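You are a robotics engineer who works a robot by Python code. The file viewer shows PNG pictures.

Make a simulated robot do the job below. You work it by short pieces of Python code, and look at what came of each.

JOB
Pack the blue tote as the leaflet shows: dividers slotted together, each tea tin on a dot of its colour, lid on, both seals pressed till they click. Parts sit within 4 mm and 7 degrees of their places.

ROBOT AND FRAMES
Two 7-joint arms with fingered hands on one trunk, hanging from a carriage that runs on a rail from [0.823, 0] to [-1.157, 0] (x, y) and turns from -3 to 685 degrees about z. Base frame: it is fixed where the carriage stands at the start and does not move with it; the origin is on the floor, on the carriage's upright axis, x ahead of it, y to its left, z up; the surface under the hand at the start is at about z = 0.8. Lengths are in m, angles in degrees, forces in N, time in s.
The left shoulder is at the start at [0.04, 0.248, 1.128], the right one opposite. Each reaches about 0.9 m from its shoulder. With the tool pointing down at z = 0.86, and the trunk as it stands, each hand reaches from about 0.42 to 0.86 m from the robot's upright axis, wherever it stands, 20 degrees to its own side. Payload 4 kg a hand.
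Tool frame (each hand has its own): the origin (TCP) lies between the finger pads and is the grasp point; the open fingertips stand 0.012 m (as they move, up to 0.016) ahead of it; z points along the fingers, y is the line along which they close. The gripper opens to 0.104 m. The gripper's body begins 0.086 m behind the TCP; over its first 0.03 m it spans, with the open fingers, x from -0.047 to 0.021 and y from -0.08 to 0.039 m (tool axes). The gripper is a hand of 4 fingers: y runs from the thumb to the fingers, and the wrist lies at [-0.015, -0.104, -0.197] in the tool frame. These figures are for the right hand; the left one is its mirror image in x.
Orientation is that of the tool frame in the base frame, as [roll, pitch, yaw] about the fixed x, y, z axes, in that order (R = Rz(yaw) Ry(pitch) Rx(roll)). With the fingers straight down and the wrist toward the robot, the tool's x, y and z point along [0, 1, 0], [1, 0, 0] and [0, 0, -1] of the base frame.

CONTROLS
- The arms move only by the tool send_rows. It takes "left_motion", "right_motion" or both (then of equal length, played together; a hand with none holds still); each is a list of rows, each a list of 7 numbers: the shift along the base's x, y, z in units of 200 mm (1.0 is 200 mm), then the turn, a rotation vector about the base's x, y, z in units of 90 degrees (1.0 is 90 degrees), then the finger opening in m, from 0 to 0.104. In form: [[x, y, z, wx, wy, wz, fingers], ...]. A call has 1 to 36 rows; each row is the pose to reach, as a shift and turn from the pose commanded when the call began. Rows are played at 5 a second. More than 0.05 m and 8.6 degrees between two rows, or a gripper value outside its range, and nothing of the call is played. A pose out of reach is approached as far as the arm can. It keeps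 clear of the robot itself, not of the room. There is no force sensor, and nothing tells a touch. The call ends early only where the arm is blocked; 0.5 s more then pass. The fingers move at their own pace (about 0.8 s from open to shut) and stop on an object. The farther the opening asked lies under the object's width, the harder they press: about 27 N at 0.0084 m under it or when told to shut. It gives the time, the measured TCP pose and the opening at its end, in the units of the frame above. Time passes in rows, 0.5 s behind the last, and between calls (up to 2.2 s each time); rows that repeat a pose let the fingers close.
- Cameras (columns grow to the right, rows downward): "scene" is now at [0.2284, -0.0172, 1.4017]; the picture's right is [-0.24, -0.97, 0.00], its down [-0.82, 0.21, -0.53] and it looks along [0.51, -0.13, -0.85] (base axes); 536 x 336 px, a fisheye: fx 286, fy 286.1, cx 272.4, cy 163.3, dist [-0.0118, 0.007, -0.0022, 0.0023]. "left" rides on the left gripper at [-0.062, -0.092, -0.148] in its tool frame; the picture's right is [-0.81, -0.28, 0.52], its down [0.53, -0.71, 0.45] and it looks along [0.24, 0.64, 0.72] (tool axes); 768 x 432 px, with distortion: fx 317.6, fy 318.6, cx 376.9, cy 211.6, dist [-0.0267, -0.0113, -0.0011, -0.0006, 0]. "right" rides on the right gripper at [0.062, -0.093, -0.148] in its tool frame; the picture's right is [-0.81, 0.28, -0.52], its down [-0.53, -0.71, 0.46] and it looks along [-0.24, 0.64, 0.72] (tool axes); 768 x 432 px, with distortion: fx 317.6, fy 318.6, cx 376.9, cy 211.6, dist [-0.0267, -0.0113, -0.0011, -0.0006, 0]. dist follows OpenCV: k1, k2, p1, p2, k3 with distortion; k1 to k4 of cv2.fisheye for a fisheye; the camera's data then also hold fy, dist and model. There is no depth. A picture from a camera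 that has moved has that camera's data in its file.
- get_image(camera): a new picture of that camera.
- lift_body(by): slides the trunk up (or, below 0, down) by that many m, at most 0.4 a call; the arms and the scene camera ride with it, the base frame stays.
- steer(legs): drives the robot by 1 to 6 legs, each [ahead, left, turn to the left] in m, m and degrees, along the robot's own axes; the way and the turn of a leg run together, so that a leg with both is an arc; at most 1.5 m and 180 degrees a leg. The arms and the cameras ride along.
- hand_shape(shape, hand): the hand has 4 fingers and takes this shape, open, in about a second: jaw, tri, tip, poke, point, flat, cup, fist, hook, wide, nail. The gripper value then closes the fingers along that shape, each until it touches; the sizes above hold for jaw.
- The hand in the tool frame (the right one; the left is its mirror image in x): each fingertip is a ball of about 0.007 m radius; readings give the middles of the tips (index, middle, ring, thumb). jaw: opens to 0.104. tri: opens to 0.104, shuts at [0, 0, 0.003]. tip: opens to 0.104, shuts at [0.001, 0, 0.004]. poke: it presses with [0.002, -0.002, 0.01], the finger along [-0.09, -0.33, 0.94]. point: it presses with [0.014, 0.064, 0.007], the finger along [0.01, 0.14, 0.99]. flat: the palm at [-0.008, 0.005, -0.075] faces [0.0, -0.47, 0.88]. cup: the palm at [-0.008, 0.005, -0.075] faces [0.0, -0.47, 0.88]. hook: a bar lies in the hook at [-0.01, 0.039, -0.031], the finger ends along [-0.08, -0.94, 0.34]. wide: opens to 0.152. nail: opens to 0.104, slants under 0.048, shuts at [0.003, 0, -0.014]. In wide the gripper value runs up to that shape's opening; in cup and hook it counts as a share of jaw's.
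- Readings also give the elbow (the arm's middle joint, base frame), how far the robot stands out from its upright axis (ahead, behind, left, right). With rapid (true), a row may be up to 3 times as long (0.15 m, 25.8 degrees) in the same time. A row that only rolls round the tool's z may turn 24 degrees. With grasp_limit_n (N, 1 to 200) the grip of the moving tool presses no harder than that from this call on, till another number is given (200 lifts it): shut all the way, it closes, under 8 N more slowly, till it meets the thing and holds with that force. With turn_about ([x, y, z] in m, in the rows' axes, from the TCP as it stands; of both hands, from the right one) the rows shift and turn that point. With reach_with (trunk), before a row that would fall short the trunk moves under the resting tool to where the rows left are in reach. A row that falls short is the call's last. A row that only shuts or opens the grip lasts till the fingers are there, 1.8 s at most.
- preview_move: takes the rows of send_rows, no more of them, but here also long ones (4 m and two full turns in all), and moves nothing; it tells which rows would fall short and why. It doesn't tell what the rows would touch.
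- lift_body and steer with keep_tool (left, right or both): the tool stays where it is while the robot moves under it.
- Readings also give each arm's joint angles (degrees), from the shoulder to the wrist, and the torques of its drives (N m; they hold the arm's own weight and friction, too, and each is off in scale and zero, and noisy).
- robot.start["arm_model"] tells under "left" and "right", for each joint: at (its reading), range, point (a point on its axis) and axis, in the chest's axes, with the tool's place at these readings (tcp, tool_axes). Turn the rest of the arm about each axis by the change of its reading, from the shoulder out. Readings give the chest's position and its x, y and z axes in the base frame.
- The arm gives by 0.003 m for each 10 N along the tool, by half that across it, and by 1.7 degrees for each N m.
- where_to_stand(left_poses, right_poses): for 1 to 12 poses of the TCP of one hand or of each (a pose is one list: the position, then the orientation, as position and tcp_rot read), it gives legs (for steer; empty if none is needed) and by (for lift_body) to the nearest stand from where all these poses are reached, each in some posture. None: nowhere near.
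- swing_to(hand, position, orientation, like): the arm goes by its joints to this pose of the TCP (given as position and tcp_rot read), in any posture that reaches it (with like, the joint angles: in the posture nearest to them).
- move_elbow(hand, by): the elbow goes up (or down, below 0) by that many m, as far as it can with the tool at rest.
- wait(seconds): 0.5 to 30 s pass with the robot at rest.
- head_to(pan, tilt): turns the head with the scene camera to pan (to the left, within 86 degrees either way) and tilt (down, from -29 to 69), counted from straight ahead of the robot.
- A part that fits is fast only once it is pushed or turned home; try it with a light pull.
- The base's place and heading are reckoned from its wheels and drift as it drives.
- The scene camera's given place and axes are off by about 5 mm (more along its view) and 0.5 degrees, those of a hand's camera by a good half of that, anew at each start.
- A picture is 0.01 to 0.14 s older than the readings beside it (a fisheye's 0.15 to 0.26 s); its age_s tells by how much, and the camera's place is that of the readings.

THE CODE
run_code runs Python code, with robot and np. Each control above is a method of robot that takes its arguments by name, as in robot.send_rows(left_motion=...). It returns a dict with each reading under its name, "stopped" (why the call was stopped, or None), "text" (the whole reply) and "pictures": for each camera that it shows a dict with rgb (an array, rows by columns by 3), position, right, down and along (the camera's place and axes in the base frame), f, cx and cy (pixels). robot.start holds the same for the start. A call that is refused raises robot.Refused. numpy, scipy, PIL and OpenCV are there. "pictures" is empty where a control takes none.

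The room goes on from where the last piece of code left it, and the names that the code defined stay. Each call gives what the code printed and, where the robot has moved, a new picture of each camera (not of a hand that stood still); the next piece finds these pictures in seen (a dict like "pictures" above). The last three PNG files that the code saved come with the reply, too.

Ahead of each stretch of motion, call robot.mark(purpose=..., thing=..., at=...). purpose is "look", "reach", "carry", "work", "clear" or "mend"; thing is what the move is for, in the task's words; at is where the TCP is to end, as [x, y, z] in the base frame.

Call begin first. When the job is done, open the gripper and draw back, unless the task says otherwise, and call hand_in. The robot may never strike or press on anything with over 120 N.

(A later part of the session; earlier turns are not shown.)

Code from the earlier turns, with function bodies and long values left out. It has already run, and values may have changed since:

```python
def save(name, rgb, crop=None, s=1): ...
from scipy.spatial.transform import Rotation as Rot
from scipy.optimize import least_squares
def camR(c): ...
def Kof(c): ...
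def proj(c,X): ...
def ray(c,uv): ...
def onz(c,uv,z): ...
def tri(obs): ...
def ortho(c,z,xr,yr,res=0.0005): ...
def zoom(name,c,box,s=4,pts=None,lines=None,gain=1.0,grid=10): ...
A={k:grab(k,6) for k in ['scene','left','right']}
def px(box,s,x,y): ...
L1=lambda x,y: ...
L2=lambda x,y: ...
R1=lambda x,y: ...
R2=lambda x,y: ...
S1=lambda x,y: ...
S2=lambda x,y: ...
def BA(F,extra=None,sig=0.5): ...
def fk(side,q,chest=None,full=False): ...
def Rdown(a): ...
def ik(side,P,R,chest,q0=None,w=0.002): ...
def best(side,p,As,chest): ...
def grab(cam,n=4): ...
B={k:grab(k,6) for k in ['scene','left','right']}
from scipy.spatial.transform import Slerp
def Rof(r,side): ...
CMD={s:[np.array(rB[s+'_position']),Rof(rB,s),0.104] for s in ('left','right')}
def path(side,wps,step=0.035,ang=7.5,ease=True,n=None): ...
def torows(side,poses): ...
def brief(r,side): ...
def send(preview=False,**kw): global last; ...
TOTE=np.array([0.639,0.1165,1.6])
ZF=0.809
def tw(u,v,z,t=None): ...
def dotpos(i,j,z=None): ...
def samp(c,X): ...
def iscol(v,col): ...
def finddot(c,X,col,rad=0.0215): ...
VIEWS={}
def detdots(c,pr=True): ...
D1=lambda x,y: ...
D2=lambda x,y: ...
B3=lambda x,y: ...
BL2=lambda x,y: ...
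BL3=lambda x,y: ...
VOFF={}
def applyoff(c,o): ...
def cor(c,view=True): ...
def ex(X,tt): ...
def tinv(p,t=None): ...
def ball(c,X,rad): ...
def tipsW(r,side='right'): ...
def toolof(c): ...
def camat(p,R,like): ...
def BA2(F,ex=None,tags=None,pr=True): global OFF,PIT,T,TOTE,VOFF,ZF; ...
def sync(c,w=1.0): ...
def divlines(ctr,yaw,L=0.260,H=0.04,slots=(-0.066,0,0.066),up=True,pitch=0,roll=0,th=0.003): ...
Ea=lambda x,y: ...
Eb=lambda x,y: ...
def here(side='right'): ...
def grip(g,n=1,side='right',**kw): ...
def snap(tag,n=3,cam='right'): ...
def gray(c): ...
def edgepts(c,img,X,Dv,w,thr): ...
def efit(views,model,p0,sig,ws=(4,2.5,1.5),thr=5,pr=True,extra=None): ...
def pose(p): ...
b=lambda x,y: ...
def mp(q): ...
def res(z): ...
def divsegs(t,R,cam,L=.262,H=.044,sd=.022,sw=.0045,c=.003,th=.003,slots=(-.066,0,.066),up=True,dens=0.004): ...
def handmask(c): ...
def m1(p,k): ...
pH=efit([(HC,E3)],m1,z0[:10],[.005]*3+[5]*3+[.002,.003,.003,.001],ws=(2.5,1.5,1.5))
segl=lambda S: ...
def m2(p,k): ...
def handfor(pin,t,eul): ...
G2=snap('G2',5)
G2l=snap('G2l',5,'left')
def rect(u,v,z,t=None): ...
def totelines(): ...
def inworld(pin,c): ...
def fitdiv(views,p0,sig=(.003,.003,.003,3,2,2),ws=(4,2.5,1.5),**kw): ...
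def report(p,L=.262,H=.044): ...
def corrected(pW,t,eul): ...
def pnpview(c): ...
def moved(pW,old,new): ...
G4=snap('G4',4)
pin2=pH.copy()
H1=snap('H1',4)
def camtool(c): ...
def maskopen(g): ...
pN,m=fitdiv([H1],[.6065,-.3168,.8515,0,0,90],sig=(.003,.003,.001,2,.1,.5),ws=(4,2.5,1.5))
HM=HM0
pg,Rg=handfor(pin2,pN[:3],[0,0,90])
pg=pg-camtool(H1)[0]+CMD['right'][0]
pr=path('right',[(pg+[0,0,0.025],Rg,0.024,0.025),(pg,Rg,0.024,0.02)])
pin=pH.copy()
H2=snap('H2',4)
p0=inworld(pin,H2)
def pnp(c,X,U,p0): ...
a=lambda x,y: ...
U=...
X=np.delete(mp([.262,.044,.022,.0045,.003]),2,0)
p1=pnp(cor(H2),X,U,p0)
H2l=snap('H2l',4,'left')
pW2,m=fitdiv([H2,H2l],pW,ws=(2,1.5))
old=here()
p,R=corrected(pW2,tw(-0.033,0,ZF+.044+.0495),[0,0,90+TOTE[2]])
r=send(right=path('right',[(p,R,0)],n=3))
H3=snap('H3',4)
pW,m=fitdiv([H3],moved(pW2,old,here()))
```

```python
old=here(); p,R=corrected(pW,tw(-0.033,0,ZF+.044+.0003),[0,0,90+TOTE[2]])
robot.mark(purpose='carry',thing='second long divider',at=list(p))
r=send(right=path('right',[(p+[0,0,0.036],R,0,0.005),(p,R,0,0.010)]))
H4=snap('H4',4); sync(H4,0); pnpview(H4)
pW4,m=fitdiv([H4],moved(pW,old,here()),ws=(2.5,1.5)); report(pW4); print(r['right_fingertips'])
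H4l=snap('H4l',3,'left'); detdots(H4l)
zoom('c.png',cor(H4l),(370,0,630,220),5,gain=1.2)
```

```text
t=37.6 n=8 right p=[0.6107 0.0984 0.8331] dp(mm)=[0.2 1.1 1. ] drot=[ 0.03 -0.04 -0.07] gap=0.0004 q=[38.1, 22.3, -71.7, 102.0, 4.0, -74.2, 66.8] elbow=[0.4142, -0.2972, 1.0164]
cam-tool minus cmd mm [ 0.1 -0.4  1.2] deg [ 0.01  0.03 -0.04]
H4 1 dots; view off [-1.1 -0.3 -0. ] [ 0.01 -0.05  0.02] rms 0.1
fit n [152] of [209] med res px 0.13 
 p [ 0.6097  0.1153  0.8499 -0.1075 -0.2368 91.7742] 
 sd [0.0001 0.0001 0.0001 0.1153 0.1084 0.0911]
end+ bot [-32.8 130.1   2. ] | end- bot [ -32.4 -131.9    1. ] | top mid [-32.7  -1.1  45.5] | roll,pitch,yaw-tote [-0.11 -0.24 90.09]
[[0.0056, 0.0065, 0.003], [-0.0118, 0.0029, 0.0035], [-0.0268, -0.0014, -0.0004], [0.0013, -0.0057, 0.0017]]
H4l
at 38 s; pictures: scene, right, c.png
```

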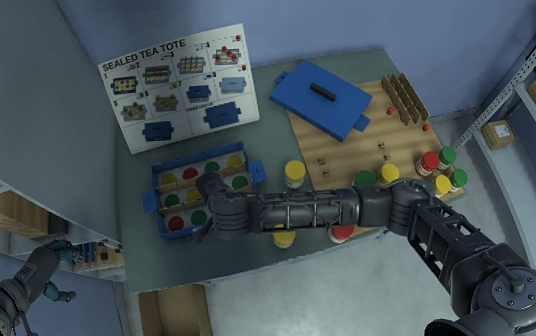

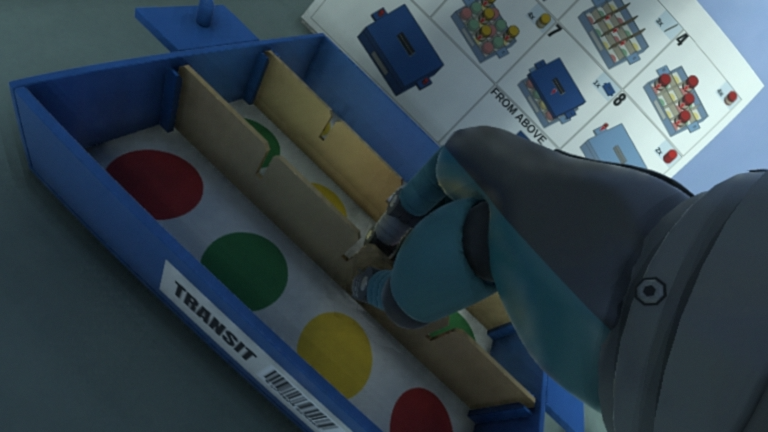

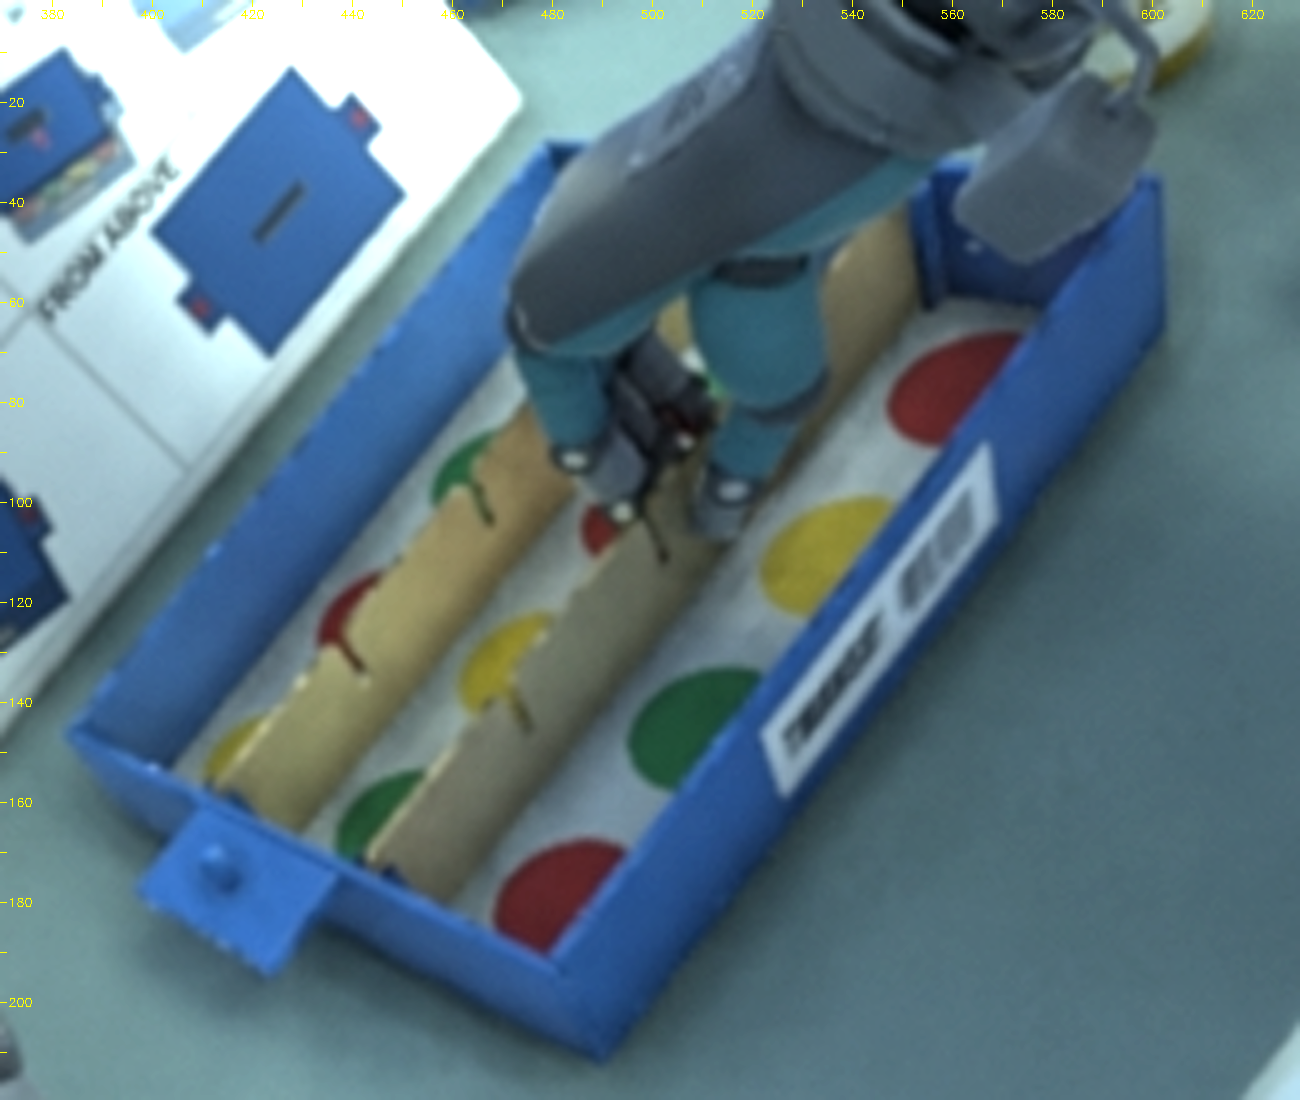

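```python
VIEWS.update({'H2':H2,'H2l':H2l,'G4':G4})
S=snap('S1',6,'scene'); pnpview(S); 
sc=cor(A['scene'])
for k,p in {'sd1F':(808,198),'sd2F':(866,193),'sd3F':(922,190),'sd1N':(977,430),'sd2N':(1040,420),'sd3N':(1097,412)}.items(): print(k,onz(sc,S1(*p)[1],0.851))
SDK=dict(L=.196,slots=(-.033,.033),up=False)
Ls=[]
for y in (-.5385,-.5785,-.6185): Ls+=segl(divsegs(*pose([.790,y,.8515,0,0,0]),S['position'],**SDK))
zoom('a.png',cor(S),(360,55,450,145),12,lines=Ls,gain=1.5)
zoom('b.png',cor(B['right']),(380,280,500,432),8,lines=Ls,gain=1.7)
p,R=here()
pin3=np.array([0.001,-0.0105,0.016,3,0,80]); pg,Rg=handfor(pin3,[.790,-.6185,.8515],[0,0,0]); print(pg)
pr=path('right',[(p+[0,0,0.045],R,0.024,0.025),(p+[0.02,-0.06,0.10],R,0.024),(pg+[-0.02,0.05,0.10],Rg,0.024,0.045),(pg+[0,0,0.055],Rg,0.024)])
send(preview=True,right=pr)
```

```text
S1 2 dots; view off [0.  0.2 0. ] [-0.04  0.01  0.  ] rms 0.32
sd1F [[ 0.8843 -0.5402  0.851 ]]
sd2F [[ 0.8852 -0.5807  0.851 ]]
sd3F [[ 0.8849 -0.6208  0.851 ]]
sd1N [[ 0.6948 -0.5395  0.851 ]]
sd2N [[ 0.696  -0.5821  0.851 ]]
sd3N [[ 0.6967 -0.6225  0.851 ]]
[ 0.8002 -0.6165  0.8354]
23 rows: every row is in reach
right fingertips at the last pose, as now bent (base frame): [[0.807, -0.623, 0.888], [0.789, -0.622, 0.888], [0.774, -0.62, 0.891], [0.801, -0.611, 0.888]]
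at 38 s; pictures: scene, a.png, b.png
```

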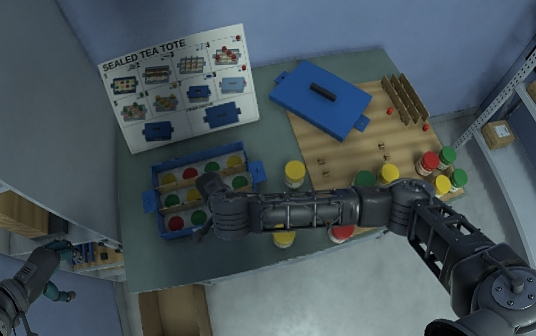

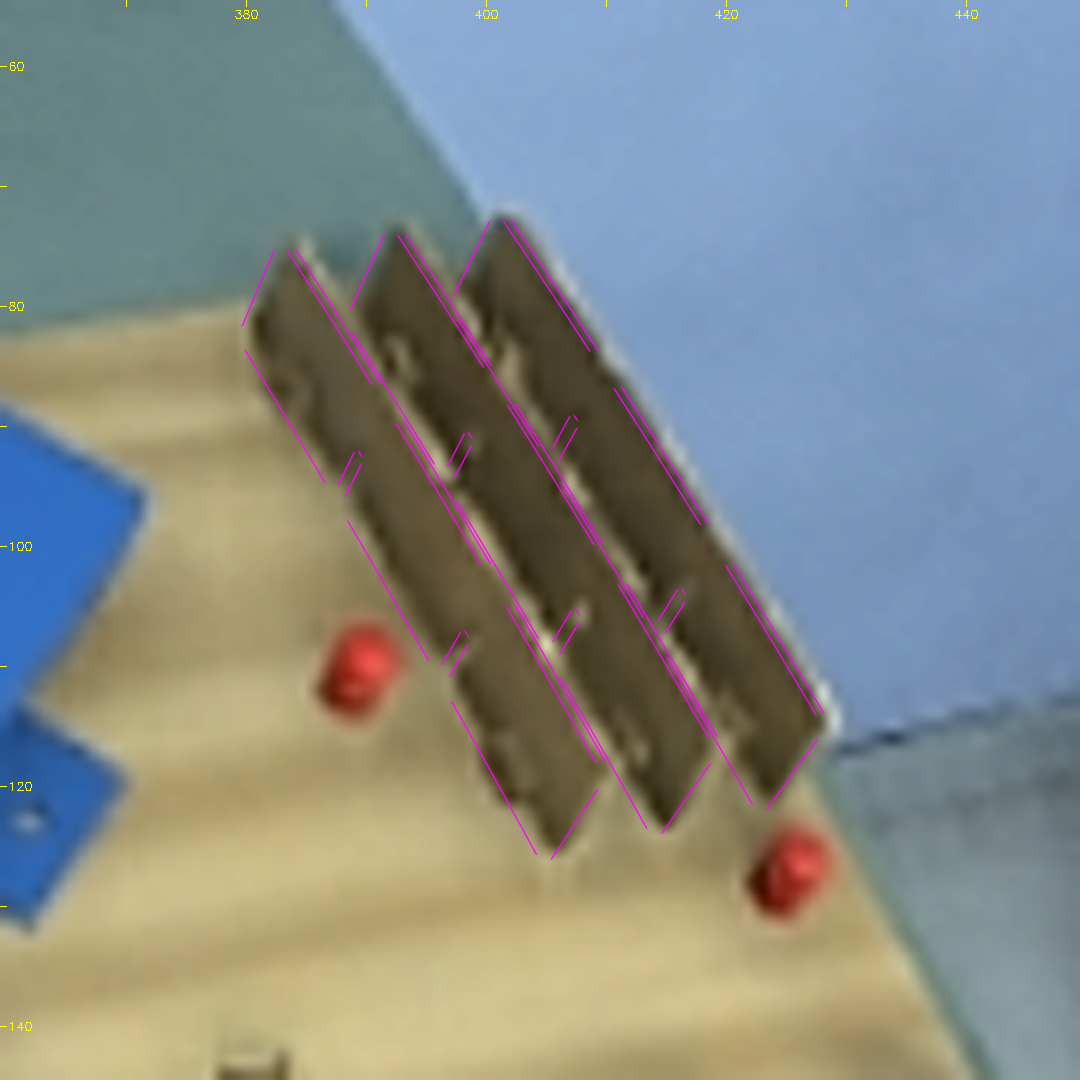

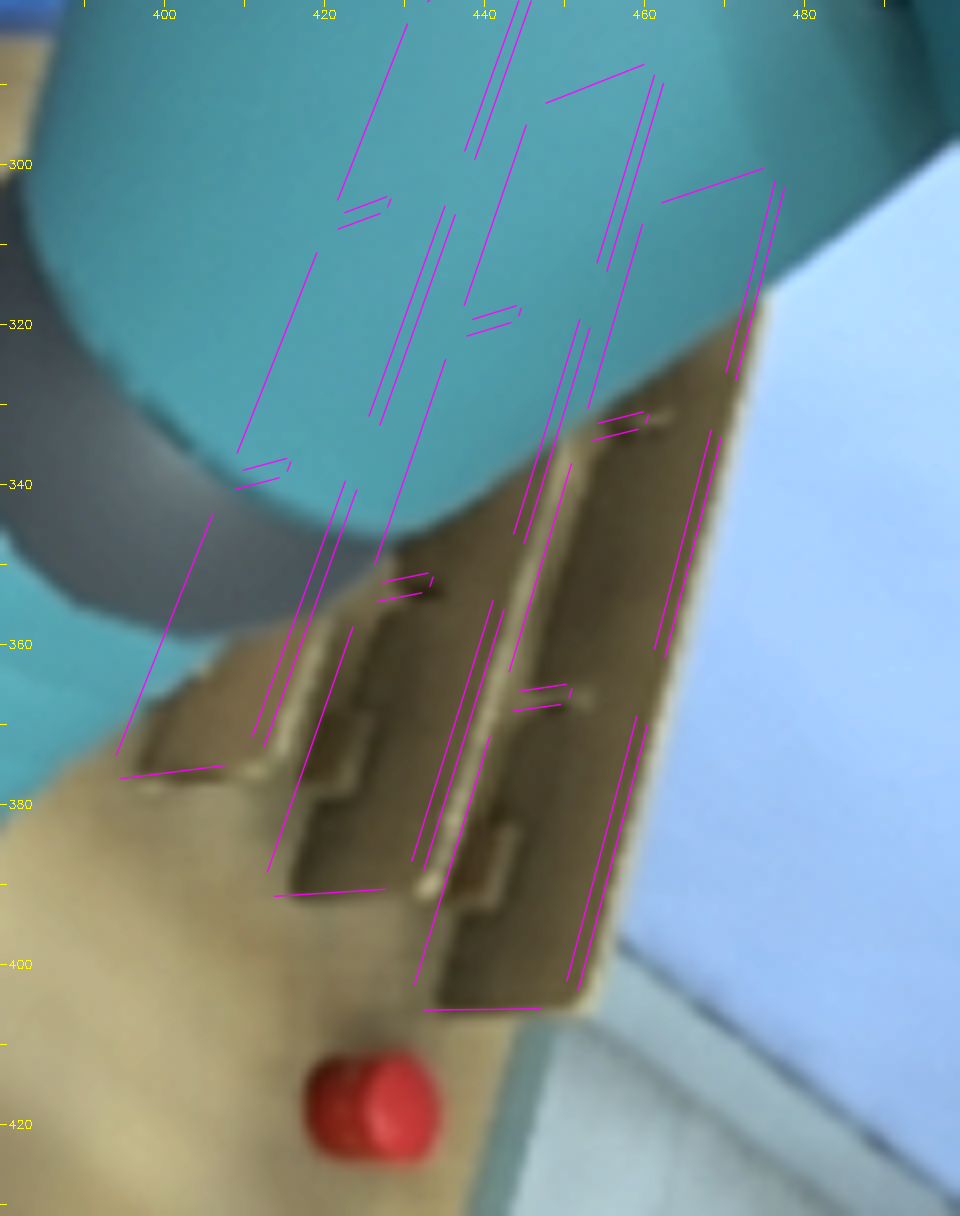

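```python
p,R=here()
robot.mark(purpose='clear',thing='second long divider',at=list(p+[0,0,0.04]))
r=send(right=[(p,R,0.024),(p+[0,0,0.012],R,0.024),(p+[0,0,0.04],R,0.024)])
H5=snap('H5',4); pnpview(H5)
pg,Rg=handfor(pin3,[.790,-.6225,.8515],[0,0,0])
robot.mark(purpose='reach',thing='short divider',at=list(pg))
p,R=here(); Rm=Slerp([0,1],Rot.from_matrix([R,Rg]))
r=send(right=path('right',[(p+[0.01,-0.04,0.055],Rm(0.08).as_matrix(),0.024),(pg+[-0.02,0.06,0.095],Rm(0.95).as_matrix(),0.024,0.045),(pg+[0,0,0.05],Rg,0.024)]))
I1=snap('I1',4); sync(I1,0)
Ls=[]
for y in (-.5425,-.5825,-.6225): Ls+=segl(divsegs(*pose([.790,y,.8515,0,0,0]),I1['position'],**SDK))
zoom('a.png',cor(I1),(60,120,500,432),3.5,lines=Ls,gain=1.5)
```

```text
t=40.1 n=3 right p=[0.6111 0.0973 0.8725] dp(mm)=[ 0.6 -0.   0.4] drot=[ 0.03 -0.04 -0.07] gap=0.0261 q=[39.7, 22.6, -69.3, 106.3, 6.7, -79.0, 64.7] elbow=[0.4216, -0.2991, 1.025]
H5 1 dots; view off [-1.4 -0.3 -0.1] [ 0.01 -0.08  0.04] rms 0.16
t=44.8 n=21 right p=[ 0.7988 -0.6211  0.8839] dp(mm)=[-1.4 -0.6 -1.5] drot=[-0.13  0.46  0.21] gap=0.0261 q=[49.3, 48.7, -35.4, 41.1, 17.9, -74.2, 78.6] elbow=[0.427, -0.4328, 1.1262]
cam-tool minus cmd mm [-2.2 -1.9  0.3] deg [-0.03  0.52  0.25]
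at 45 s; pictures: scene, right, a.png
```

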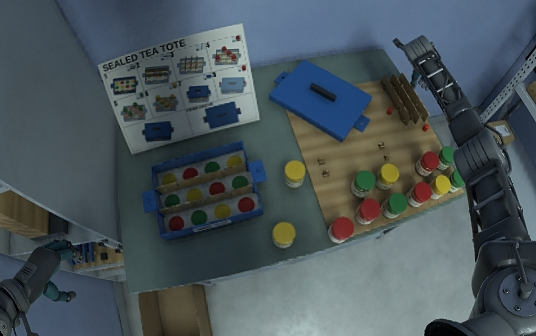

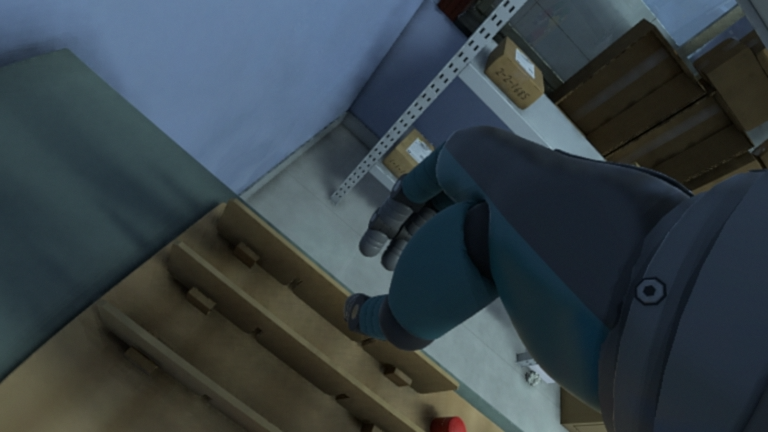

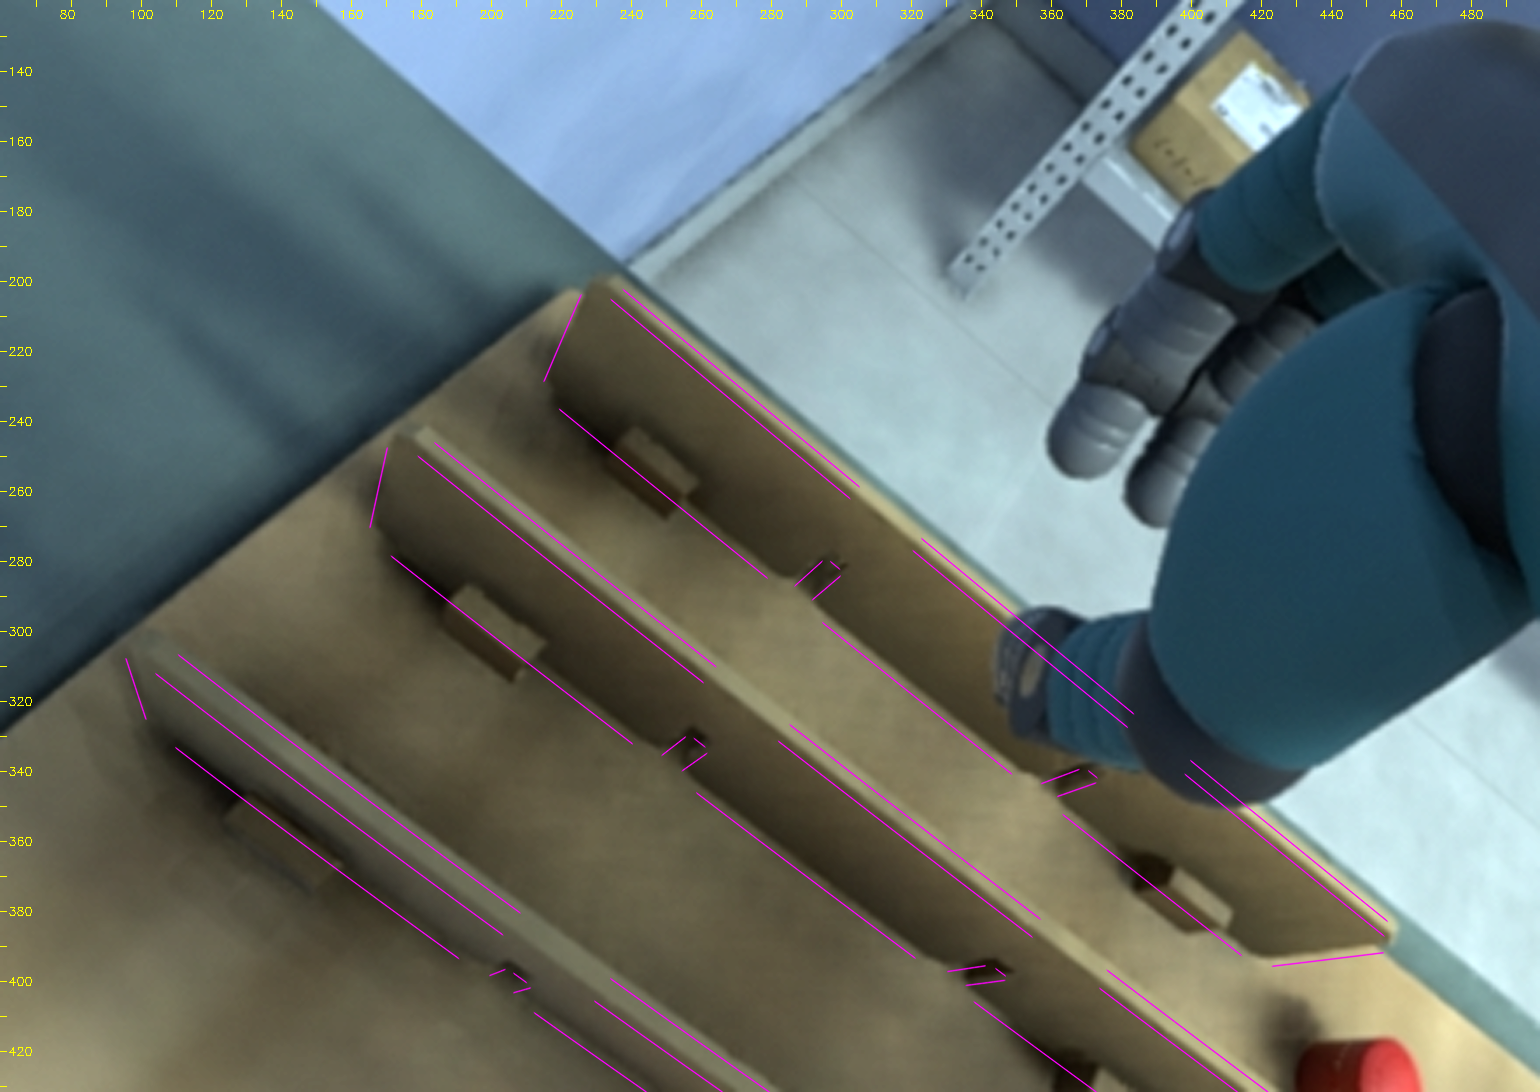

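```python
HMO=maskopen(0.024); I1['mask']=HMO; c1=cor(I1)
def m3(p,k):
    S_=[]
    for i in range(3): S_+=divsegs(*pose([p[0],p[1]+0.04*i,p[2],0,0,p[3]]),c1['position'],L=p[4],slots=(-.033,.033),up=False)
    return S_
pS=efit([(c1,I1)],m3,[.790,-.6235,.8515,0,.196],[.003,.003,.002,.5,.002],ws=(3,2,1.5))
print(camtool(I1)[0],CMD['right'][0])
H5['mask']=HMO; H4['mask']=HM; SL=snap('SL',5,'left'); pnpview(SL)
vs=[(cor(c),c) for c in (H5,SL)]
def mL(p,k):
    return divsegs(*pose(np.r_[tw(p[0],p[1],ZF+.044+p[4]),0,0,90+TOTE[2]]),vs[k][0]['position'])+divsegs(*pose(np.r_[tw(p[2],p[3],ZF+.044+p[5]),0,0,90+TOTE[2]]),vs[k][0]['position'])
pL=efit(vs,mL,[.033,0,-.033,0,0,0],[.001]*6,ws=(2.5,1.5))
zoom('a.png',cor(H5),(60,20,560,420),3,lines=segl(mL(pL,0)),gain=1.8)
zoom('c.png',cor(SL),(370,0,630,220),5,lines=segl(mL(pL,1)),gain=1.2)
```

```text
fit n [292] of [477] med res px 0.21 
 p [ 0.7906 -0.6233  0.8529 -0.0319  0.1949] 
 sd [0.0001 0.0001 0.0001 0.0283 0.0002]
[ 0.7979 -0.6225  0.8856] [ 0.8002 -0.6205  0.8854]
Traceback (most recent call last):
  File "code39", line 9, in <module>
    H5['mask']=HMO; H4['mask']=HM; SL=snap('SL',5,'left'); pnpview(SL)
                                                           ~~~~~~~^^^^
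  File "code29", line 11, in pnpview
    s=least_squares(lambda v:np.r_[((proj(applyoff(c,OFF[c['name']]+v*sg),X)-U)/w[:,None]).ravel(),v],np.zeros(6))
  File "code29", line 11, in <lambda>
    s=least_squares(lambda v:np.r_[((proj(applyoff(c,OFF[c['name']]+v*sg),X)-U)/w[:,None]).ravel(),v],np.zeros(6))
                                     ~~~~^^^^^^^^^^^^^^^^^^^^^^^^^^^^^^^^^^^
  File "code2", line 9, in proj
    X=np.atleast_2d(np.asarray(X,float)); Y=(X-c['position'])@camR(c)
                                             ~^~~~~~~~~~~~~~
ValueError: operands could not be broadcast together with shapes (1,0) (3,)
at 45 s; pictures: none, as the robot has not moved
```

```python
VOFF['SL']=VOFF['G2l'].copy()
def totesegs(q,t=None):
    a,b,h,w=q; S_=[]
    def side(u0,v0,u1,v1,z,n): S_.append((tw(u0,v0,z,t),tw(u1,v1,z,t),n))
    z=ZF+h
    for s in (-1,1):
        side(s*a,-b+.004,s*a,b-.004,z,30); side(s*(a-w),-b+.006,s*(a-w),b-.006,z,15)
        for e in (-1,1):
            side(e*.036,s*b,e*(a-.004),s*b,z,10); side(e*.043,s*(b-w),e*(a-.006),s*(b-w),z,6)
            side(e*.03,s*(b+.004),e*.03,s*(b+.033),z,6)
        side(-.027,s*(b+.036),.027,s*(b+.036),z,10)
    return S_
for c in (G2,H2): c['mask']=HM
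vs=[(cor(c),c) for c in (G2,H2,G2l,B['left'],A['right'],B['right'])]
pT=efit(vs,lambda p,k:totesegs(p),[.102,.135,.047,.003],[.001,.001,.002,.0005],ws=(2.5,1.5,1.5))
zoom('a.png',cor(H2),(0,50,540,432),3,lines=segl(totesegs(pT)),gain=1.8)
vs=[(cor(c),c) for c in (H5,SL)]
def mL(p,k):
    return divsegs(*pose(np.r_[tw(p[0],p[1],ZF+.044+p[4]),0,0,90+TOTE[2]]),vs[k][0]['position'])+divsegs(*pose(np.r_[tw(p[2],p[3],ZF+.044+p[5]),0,0,90+TOTE[2]]),vs[k][0]['position'])
pL=efit(vs,mL,[.033,0,-.033,0,0,0],[.001]*6,ws=(2.5,1.5))
zoom('b.png',cor(H5),(20,20,560,420),3,lines=segl(mL(pL,0))+segl(totesegs(pT)),gain=1.8)
```

```text
fit n [37, 91, 140, 104, 71, 79] of [198, 198, 198, 198, 198, 198] med res px 0.3 
 p [0.103  0.1357 0.0463 0.0037] 
 sd [0.0001 0.0001 0.0001 0.0001]
fit n [233, 355] of [418, 418] med res px 0.22 
 p [ 0.0324  0.0014 -0.0325 -0.0008 -0.0001 -0.0002] 
 sd [0.0002 0.0001 0.0001 0.0001 0.0002 0.0002]
at 45 s; pictures: a.png, b.png
```

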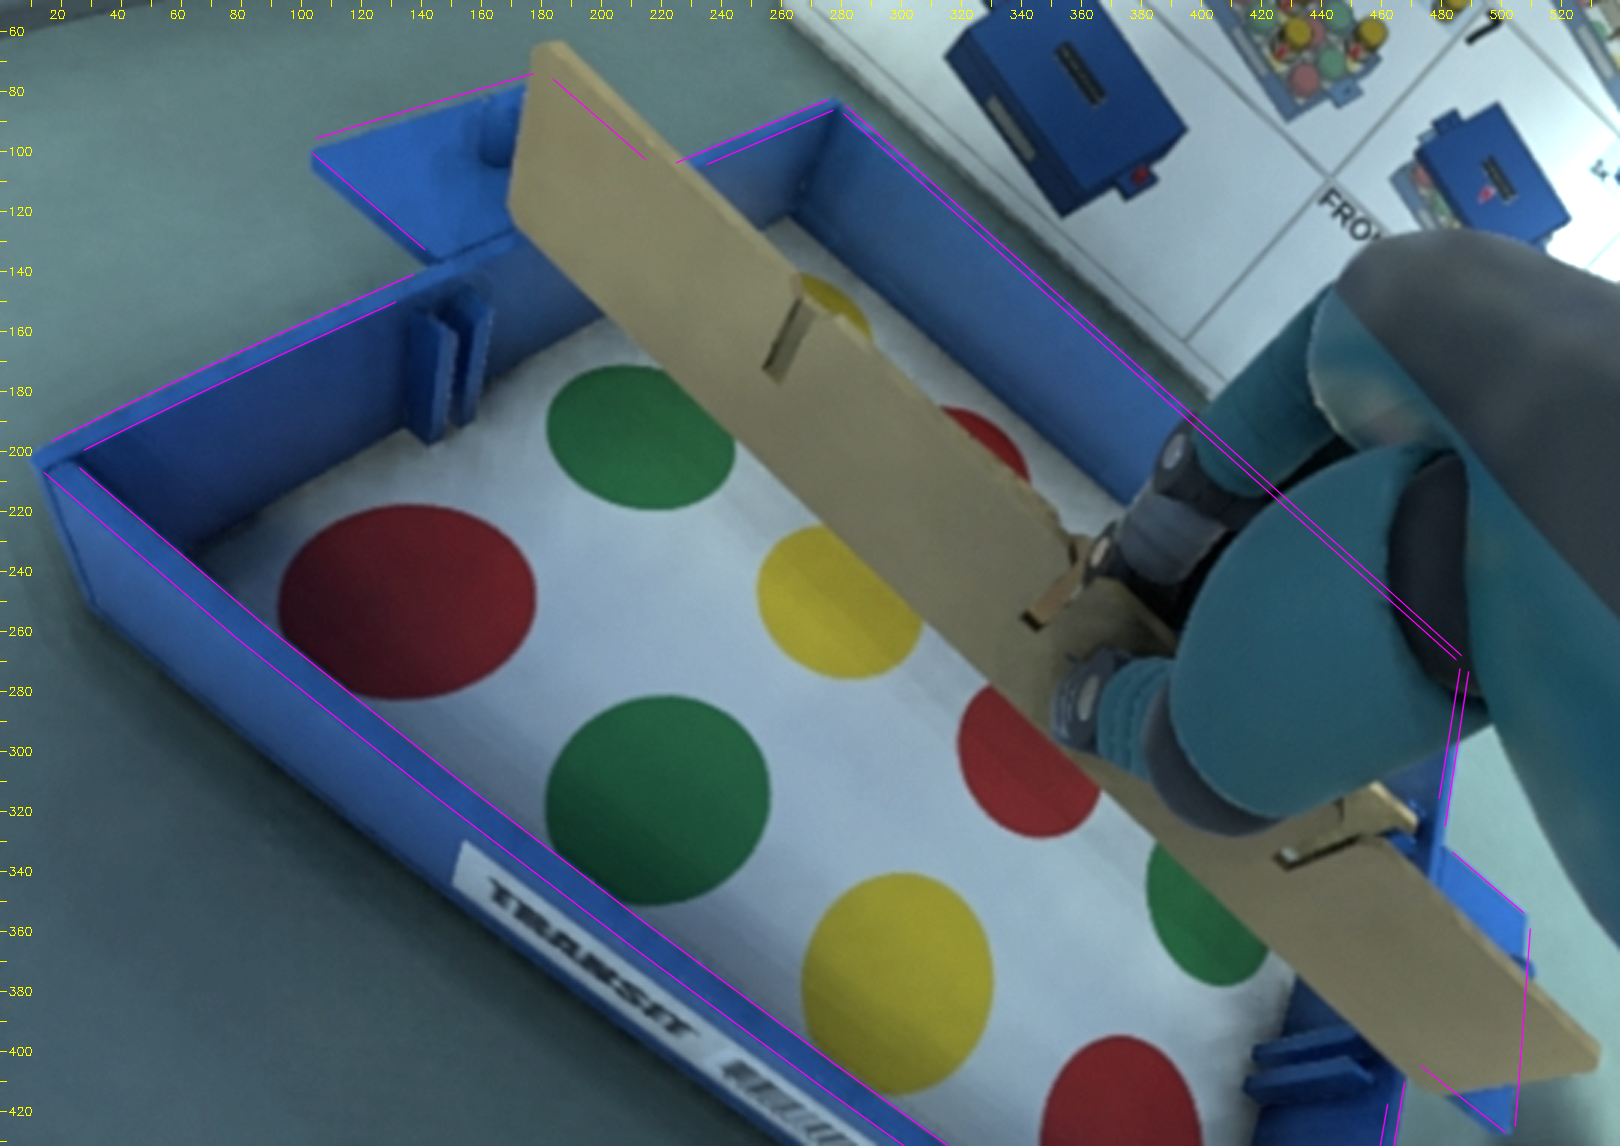

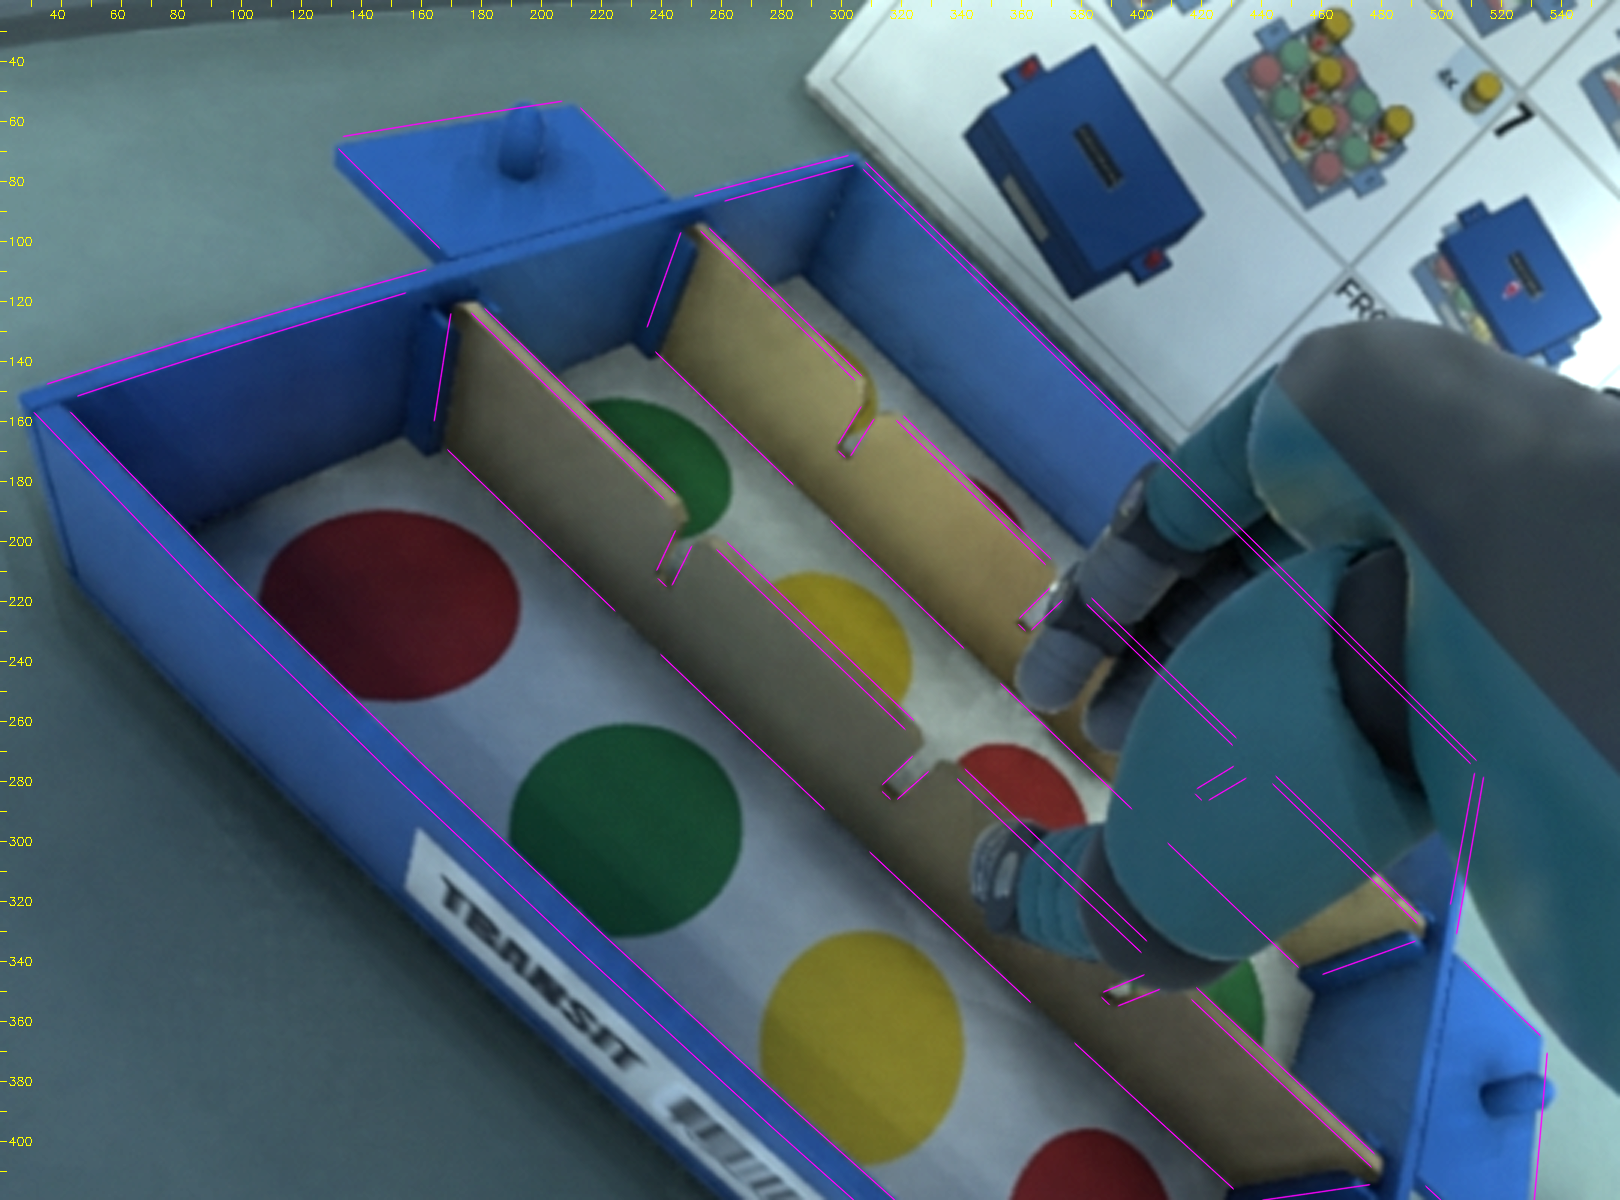

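```python
def totesegs(q=None,t=None):
    a,b,h,w=.103,.136,.0462,.004; S_=[]
    def side(u0,v0,u1,v1,z,n): S_.append((tw(u0,v0,z,t),tw(u1,v1,z,t),n))
    z=ZF+h
    for s in (-1,1):
        side(s*a,-b+.004,s*a,b-.004,z,30); side(s*(a-w),-b+.006,s*(a-w),b-.006,z,15)
        for e in (-1,1):
            side(e*.036,s*b,e*(a-.004),s*b,z,10); side(e*.043,s*(b-w),e*(a-.006),s*(b-w),z,6)
            side(e*.03,s*(b+.004),e*.03,s*(b+.031),z,6)
        side(-.027,s*.170,.027,s*.170,z,10)
    return S_
SDK=dict(L=.195,slots=(-.033,.033),up=False)
pin3=np.array([-0.0015,-0.0105,0.016,3,0,79])
pg,Rg=handfor(pin3,pS[:3],[0,0,0]); pg=pg-camtool(I1)[0]+CMD['right'][0]; print(pg)
pinS=np.array([-0.001,-0.0105,0.016,6,0.5,76])
pt,Rt=handfor(pinS,tw(0,0.066,ZF+0.046+0.044+0.016),[0,0,180+TOTE[2]]); print(pt)
robot.mark(purpose='reach',thing='short divider',at=list(pg))
pr=path('right',[(pg+[0,0,0.025],Rg,0.024,0.025),(pg,Rg,0.024,0.02)]); r=send(right=pr+[pr[-1],(pg,Rg,0.0)]); print(r['right_fingertips'])
def carry_short(pg,Rg,pt,Rt):
    return path('right',[(pg+[0,0,0.022],Rg,0,0.012),(pg+[0,0,0.065],Rg,0),([0.745,-0.44,0.94],Rdown(-30),0,0.045),([0.68,-0.18,0.945],Rdown(30),0,0.045),([0.645,pt[1]-0.07,0.93],Rdown(85),0,0.045),(pt,Rt,0,0.03)],ang=8.2)
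pr=carry_short(pg,Rg,pt,Rt); send(preview=True,right=pr)
I2=snap('I2',3); zoom('a.png',I2,(100,100,540,432),3.5,gain=1.6)
```

```text
[ 0.8035 -0.6217  0.8366]
[0.6298 0.1832 0.8944]
t=47.7 n=6 right p=[ 0.8036 -0.6219  0.8352] dp(mm)=[ 0.1 -0.2 -1.4] drot=[-0.18  0.1   0.02] gap=0.0001 q=[52.0, 42.7, -36.4, 27.7, 15.2, -64.6, 78.4] elbow=[0.4471, -0.4044, 1.1249]
[[0.0072, 0.0048, 0.0038], [-0.0126, 0.0028, 0.0027], [-0.028, 0.0003, 0.0009], [0.0011, -0.0076, 0.0016]]
27 rows: every row is in reach
right fingertips at the last pose, as now bent (base frame): [[0.622, 0.186, 0.891], [0.64, 0.189, 0.892], [0.657, 0.192, 0.894], [0.631, 0.175, 0.892]]
at 48 s; pictures: scene, right, a.png
```

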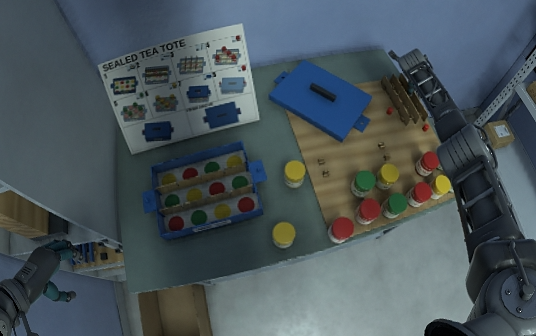

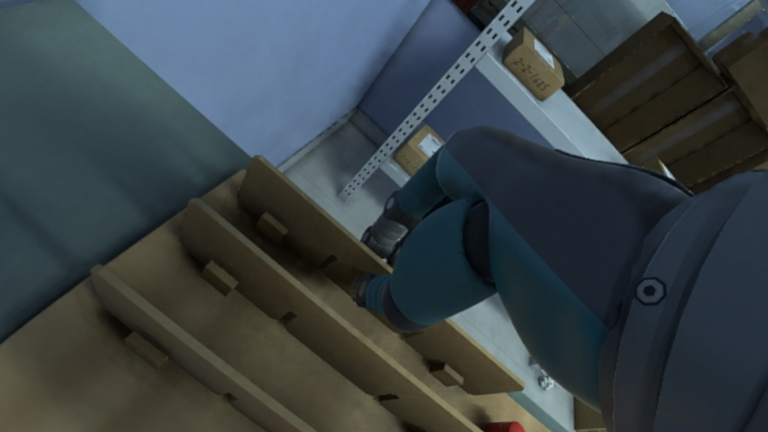

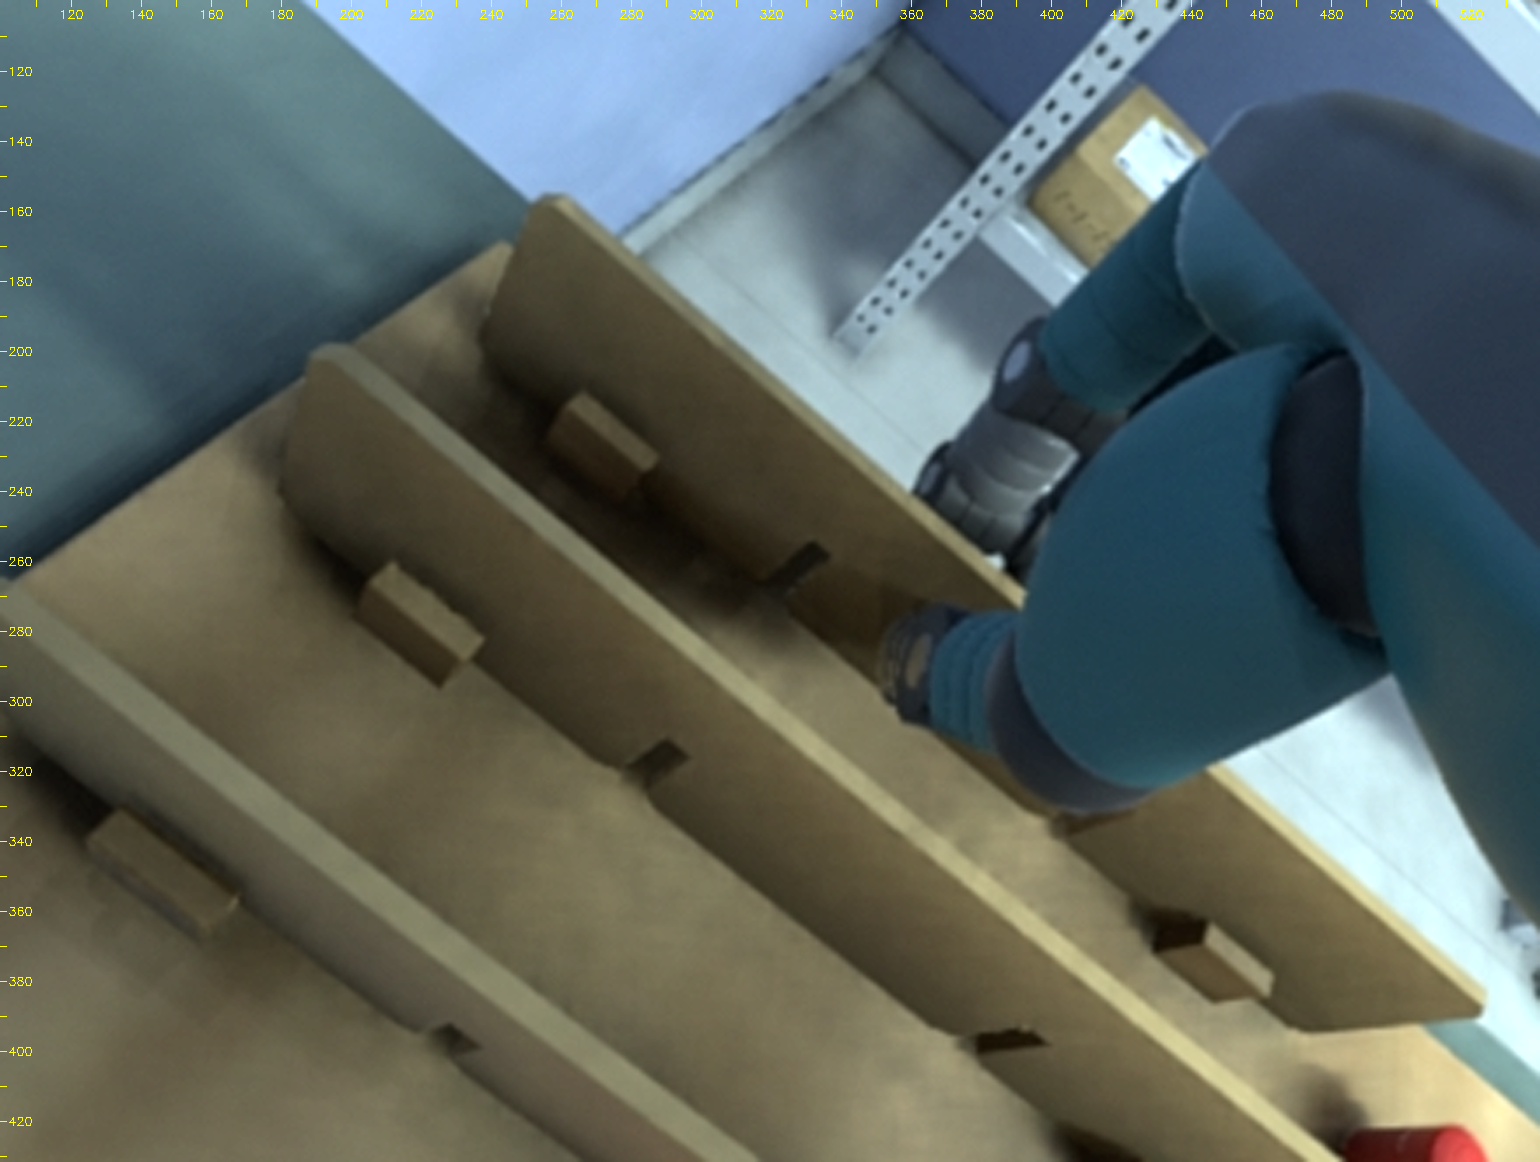

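```python
robot.mark(purpose='carry',thing='short divider',at=list(pt))
r=send(right=pr); print(r['right_fingertips'])
I3=snap('I3',4); sync(I3,0); detdots(I3)
p0=inworld(pinS,I3)
zoom('a.png',cor(I3),(60,60,560,432),3,lines=segl(divsegs(*pose(p0),I3['position'],**SDK))+segl(totesegs()),gain=1.6)
```

```text
t=53.6 n=27 right p=[0.6297 0.1822 0.8943] dp(mm)=[-0.1 -1.  -0.1] drot=[-0.27 -0.32  0.04] gap=0.0 q=[51.3, 9.2, -58.1, 70.0, 78.6, -67.1, -54.1] elbow=[0.4623, -0.2183, 1.0695]
[[0.0063, 0.0047, 0.0042], [-0.0109, 0.002, 0.0029], [-0.0273, 0.0001, 0.0005], [-0.0002, -0.0079, 0.0016]]
cam-tool minus cmd mm [ 0.6 -0.5 -0. ] deg [-0.1  -0.33 -0.06]
I3 01:[ 1.8 -0.2] r22.6 n36 10:[1.9 0.2] r22.6 n35 11:[ 1.9 -0.2] r22.6 n60
at 54 s; pictures: scene, right, a.png
```

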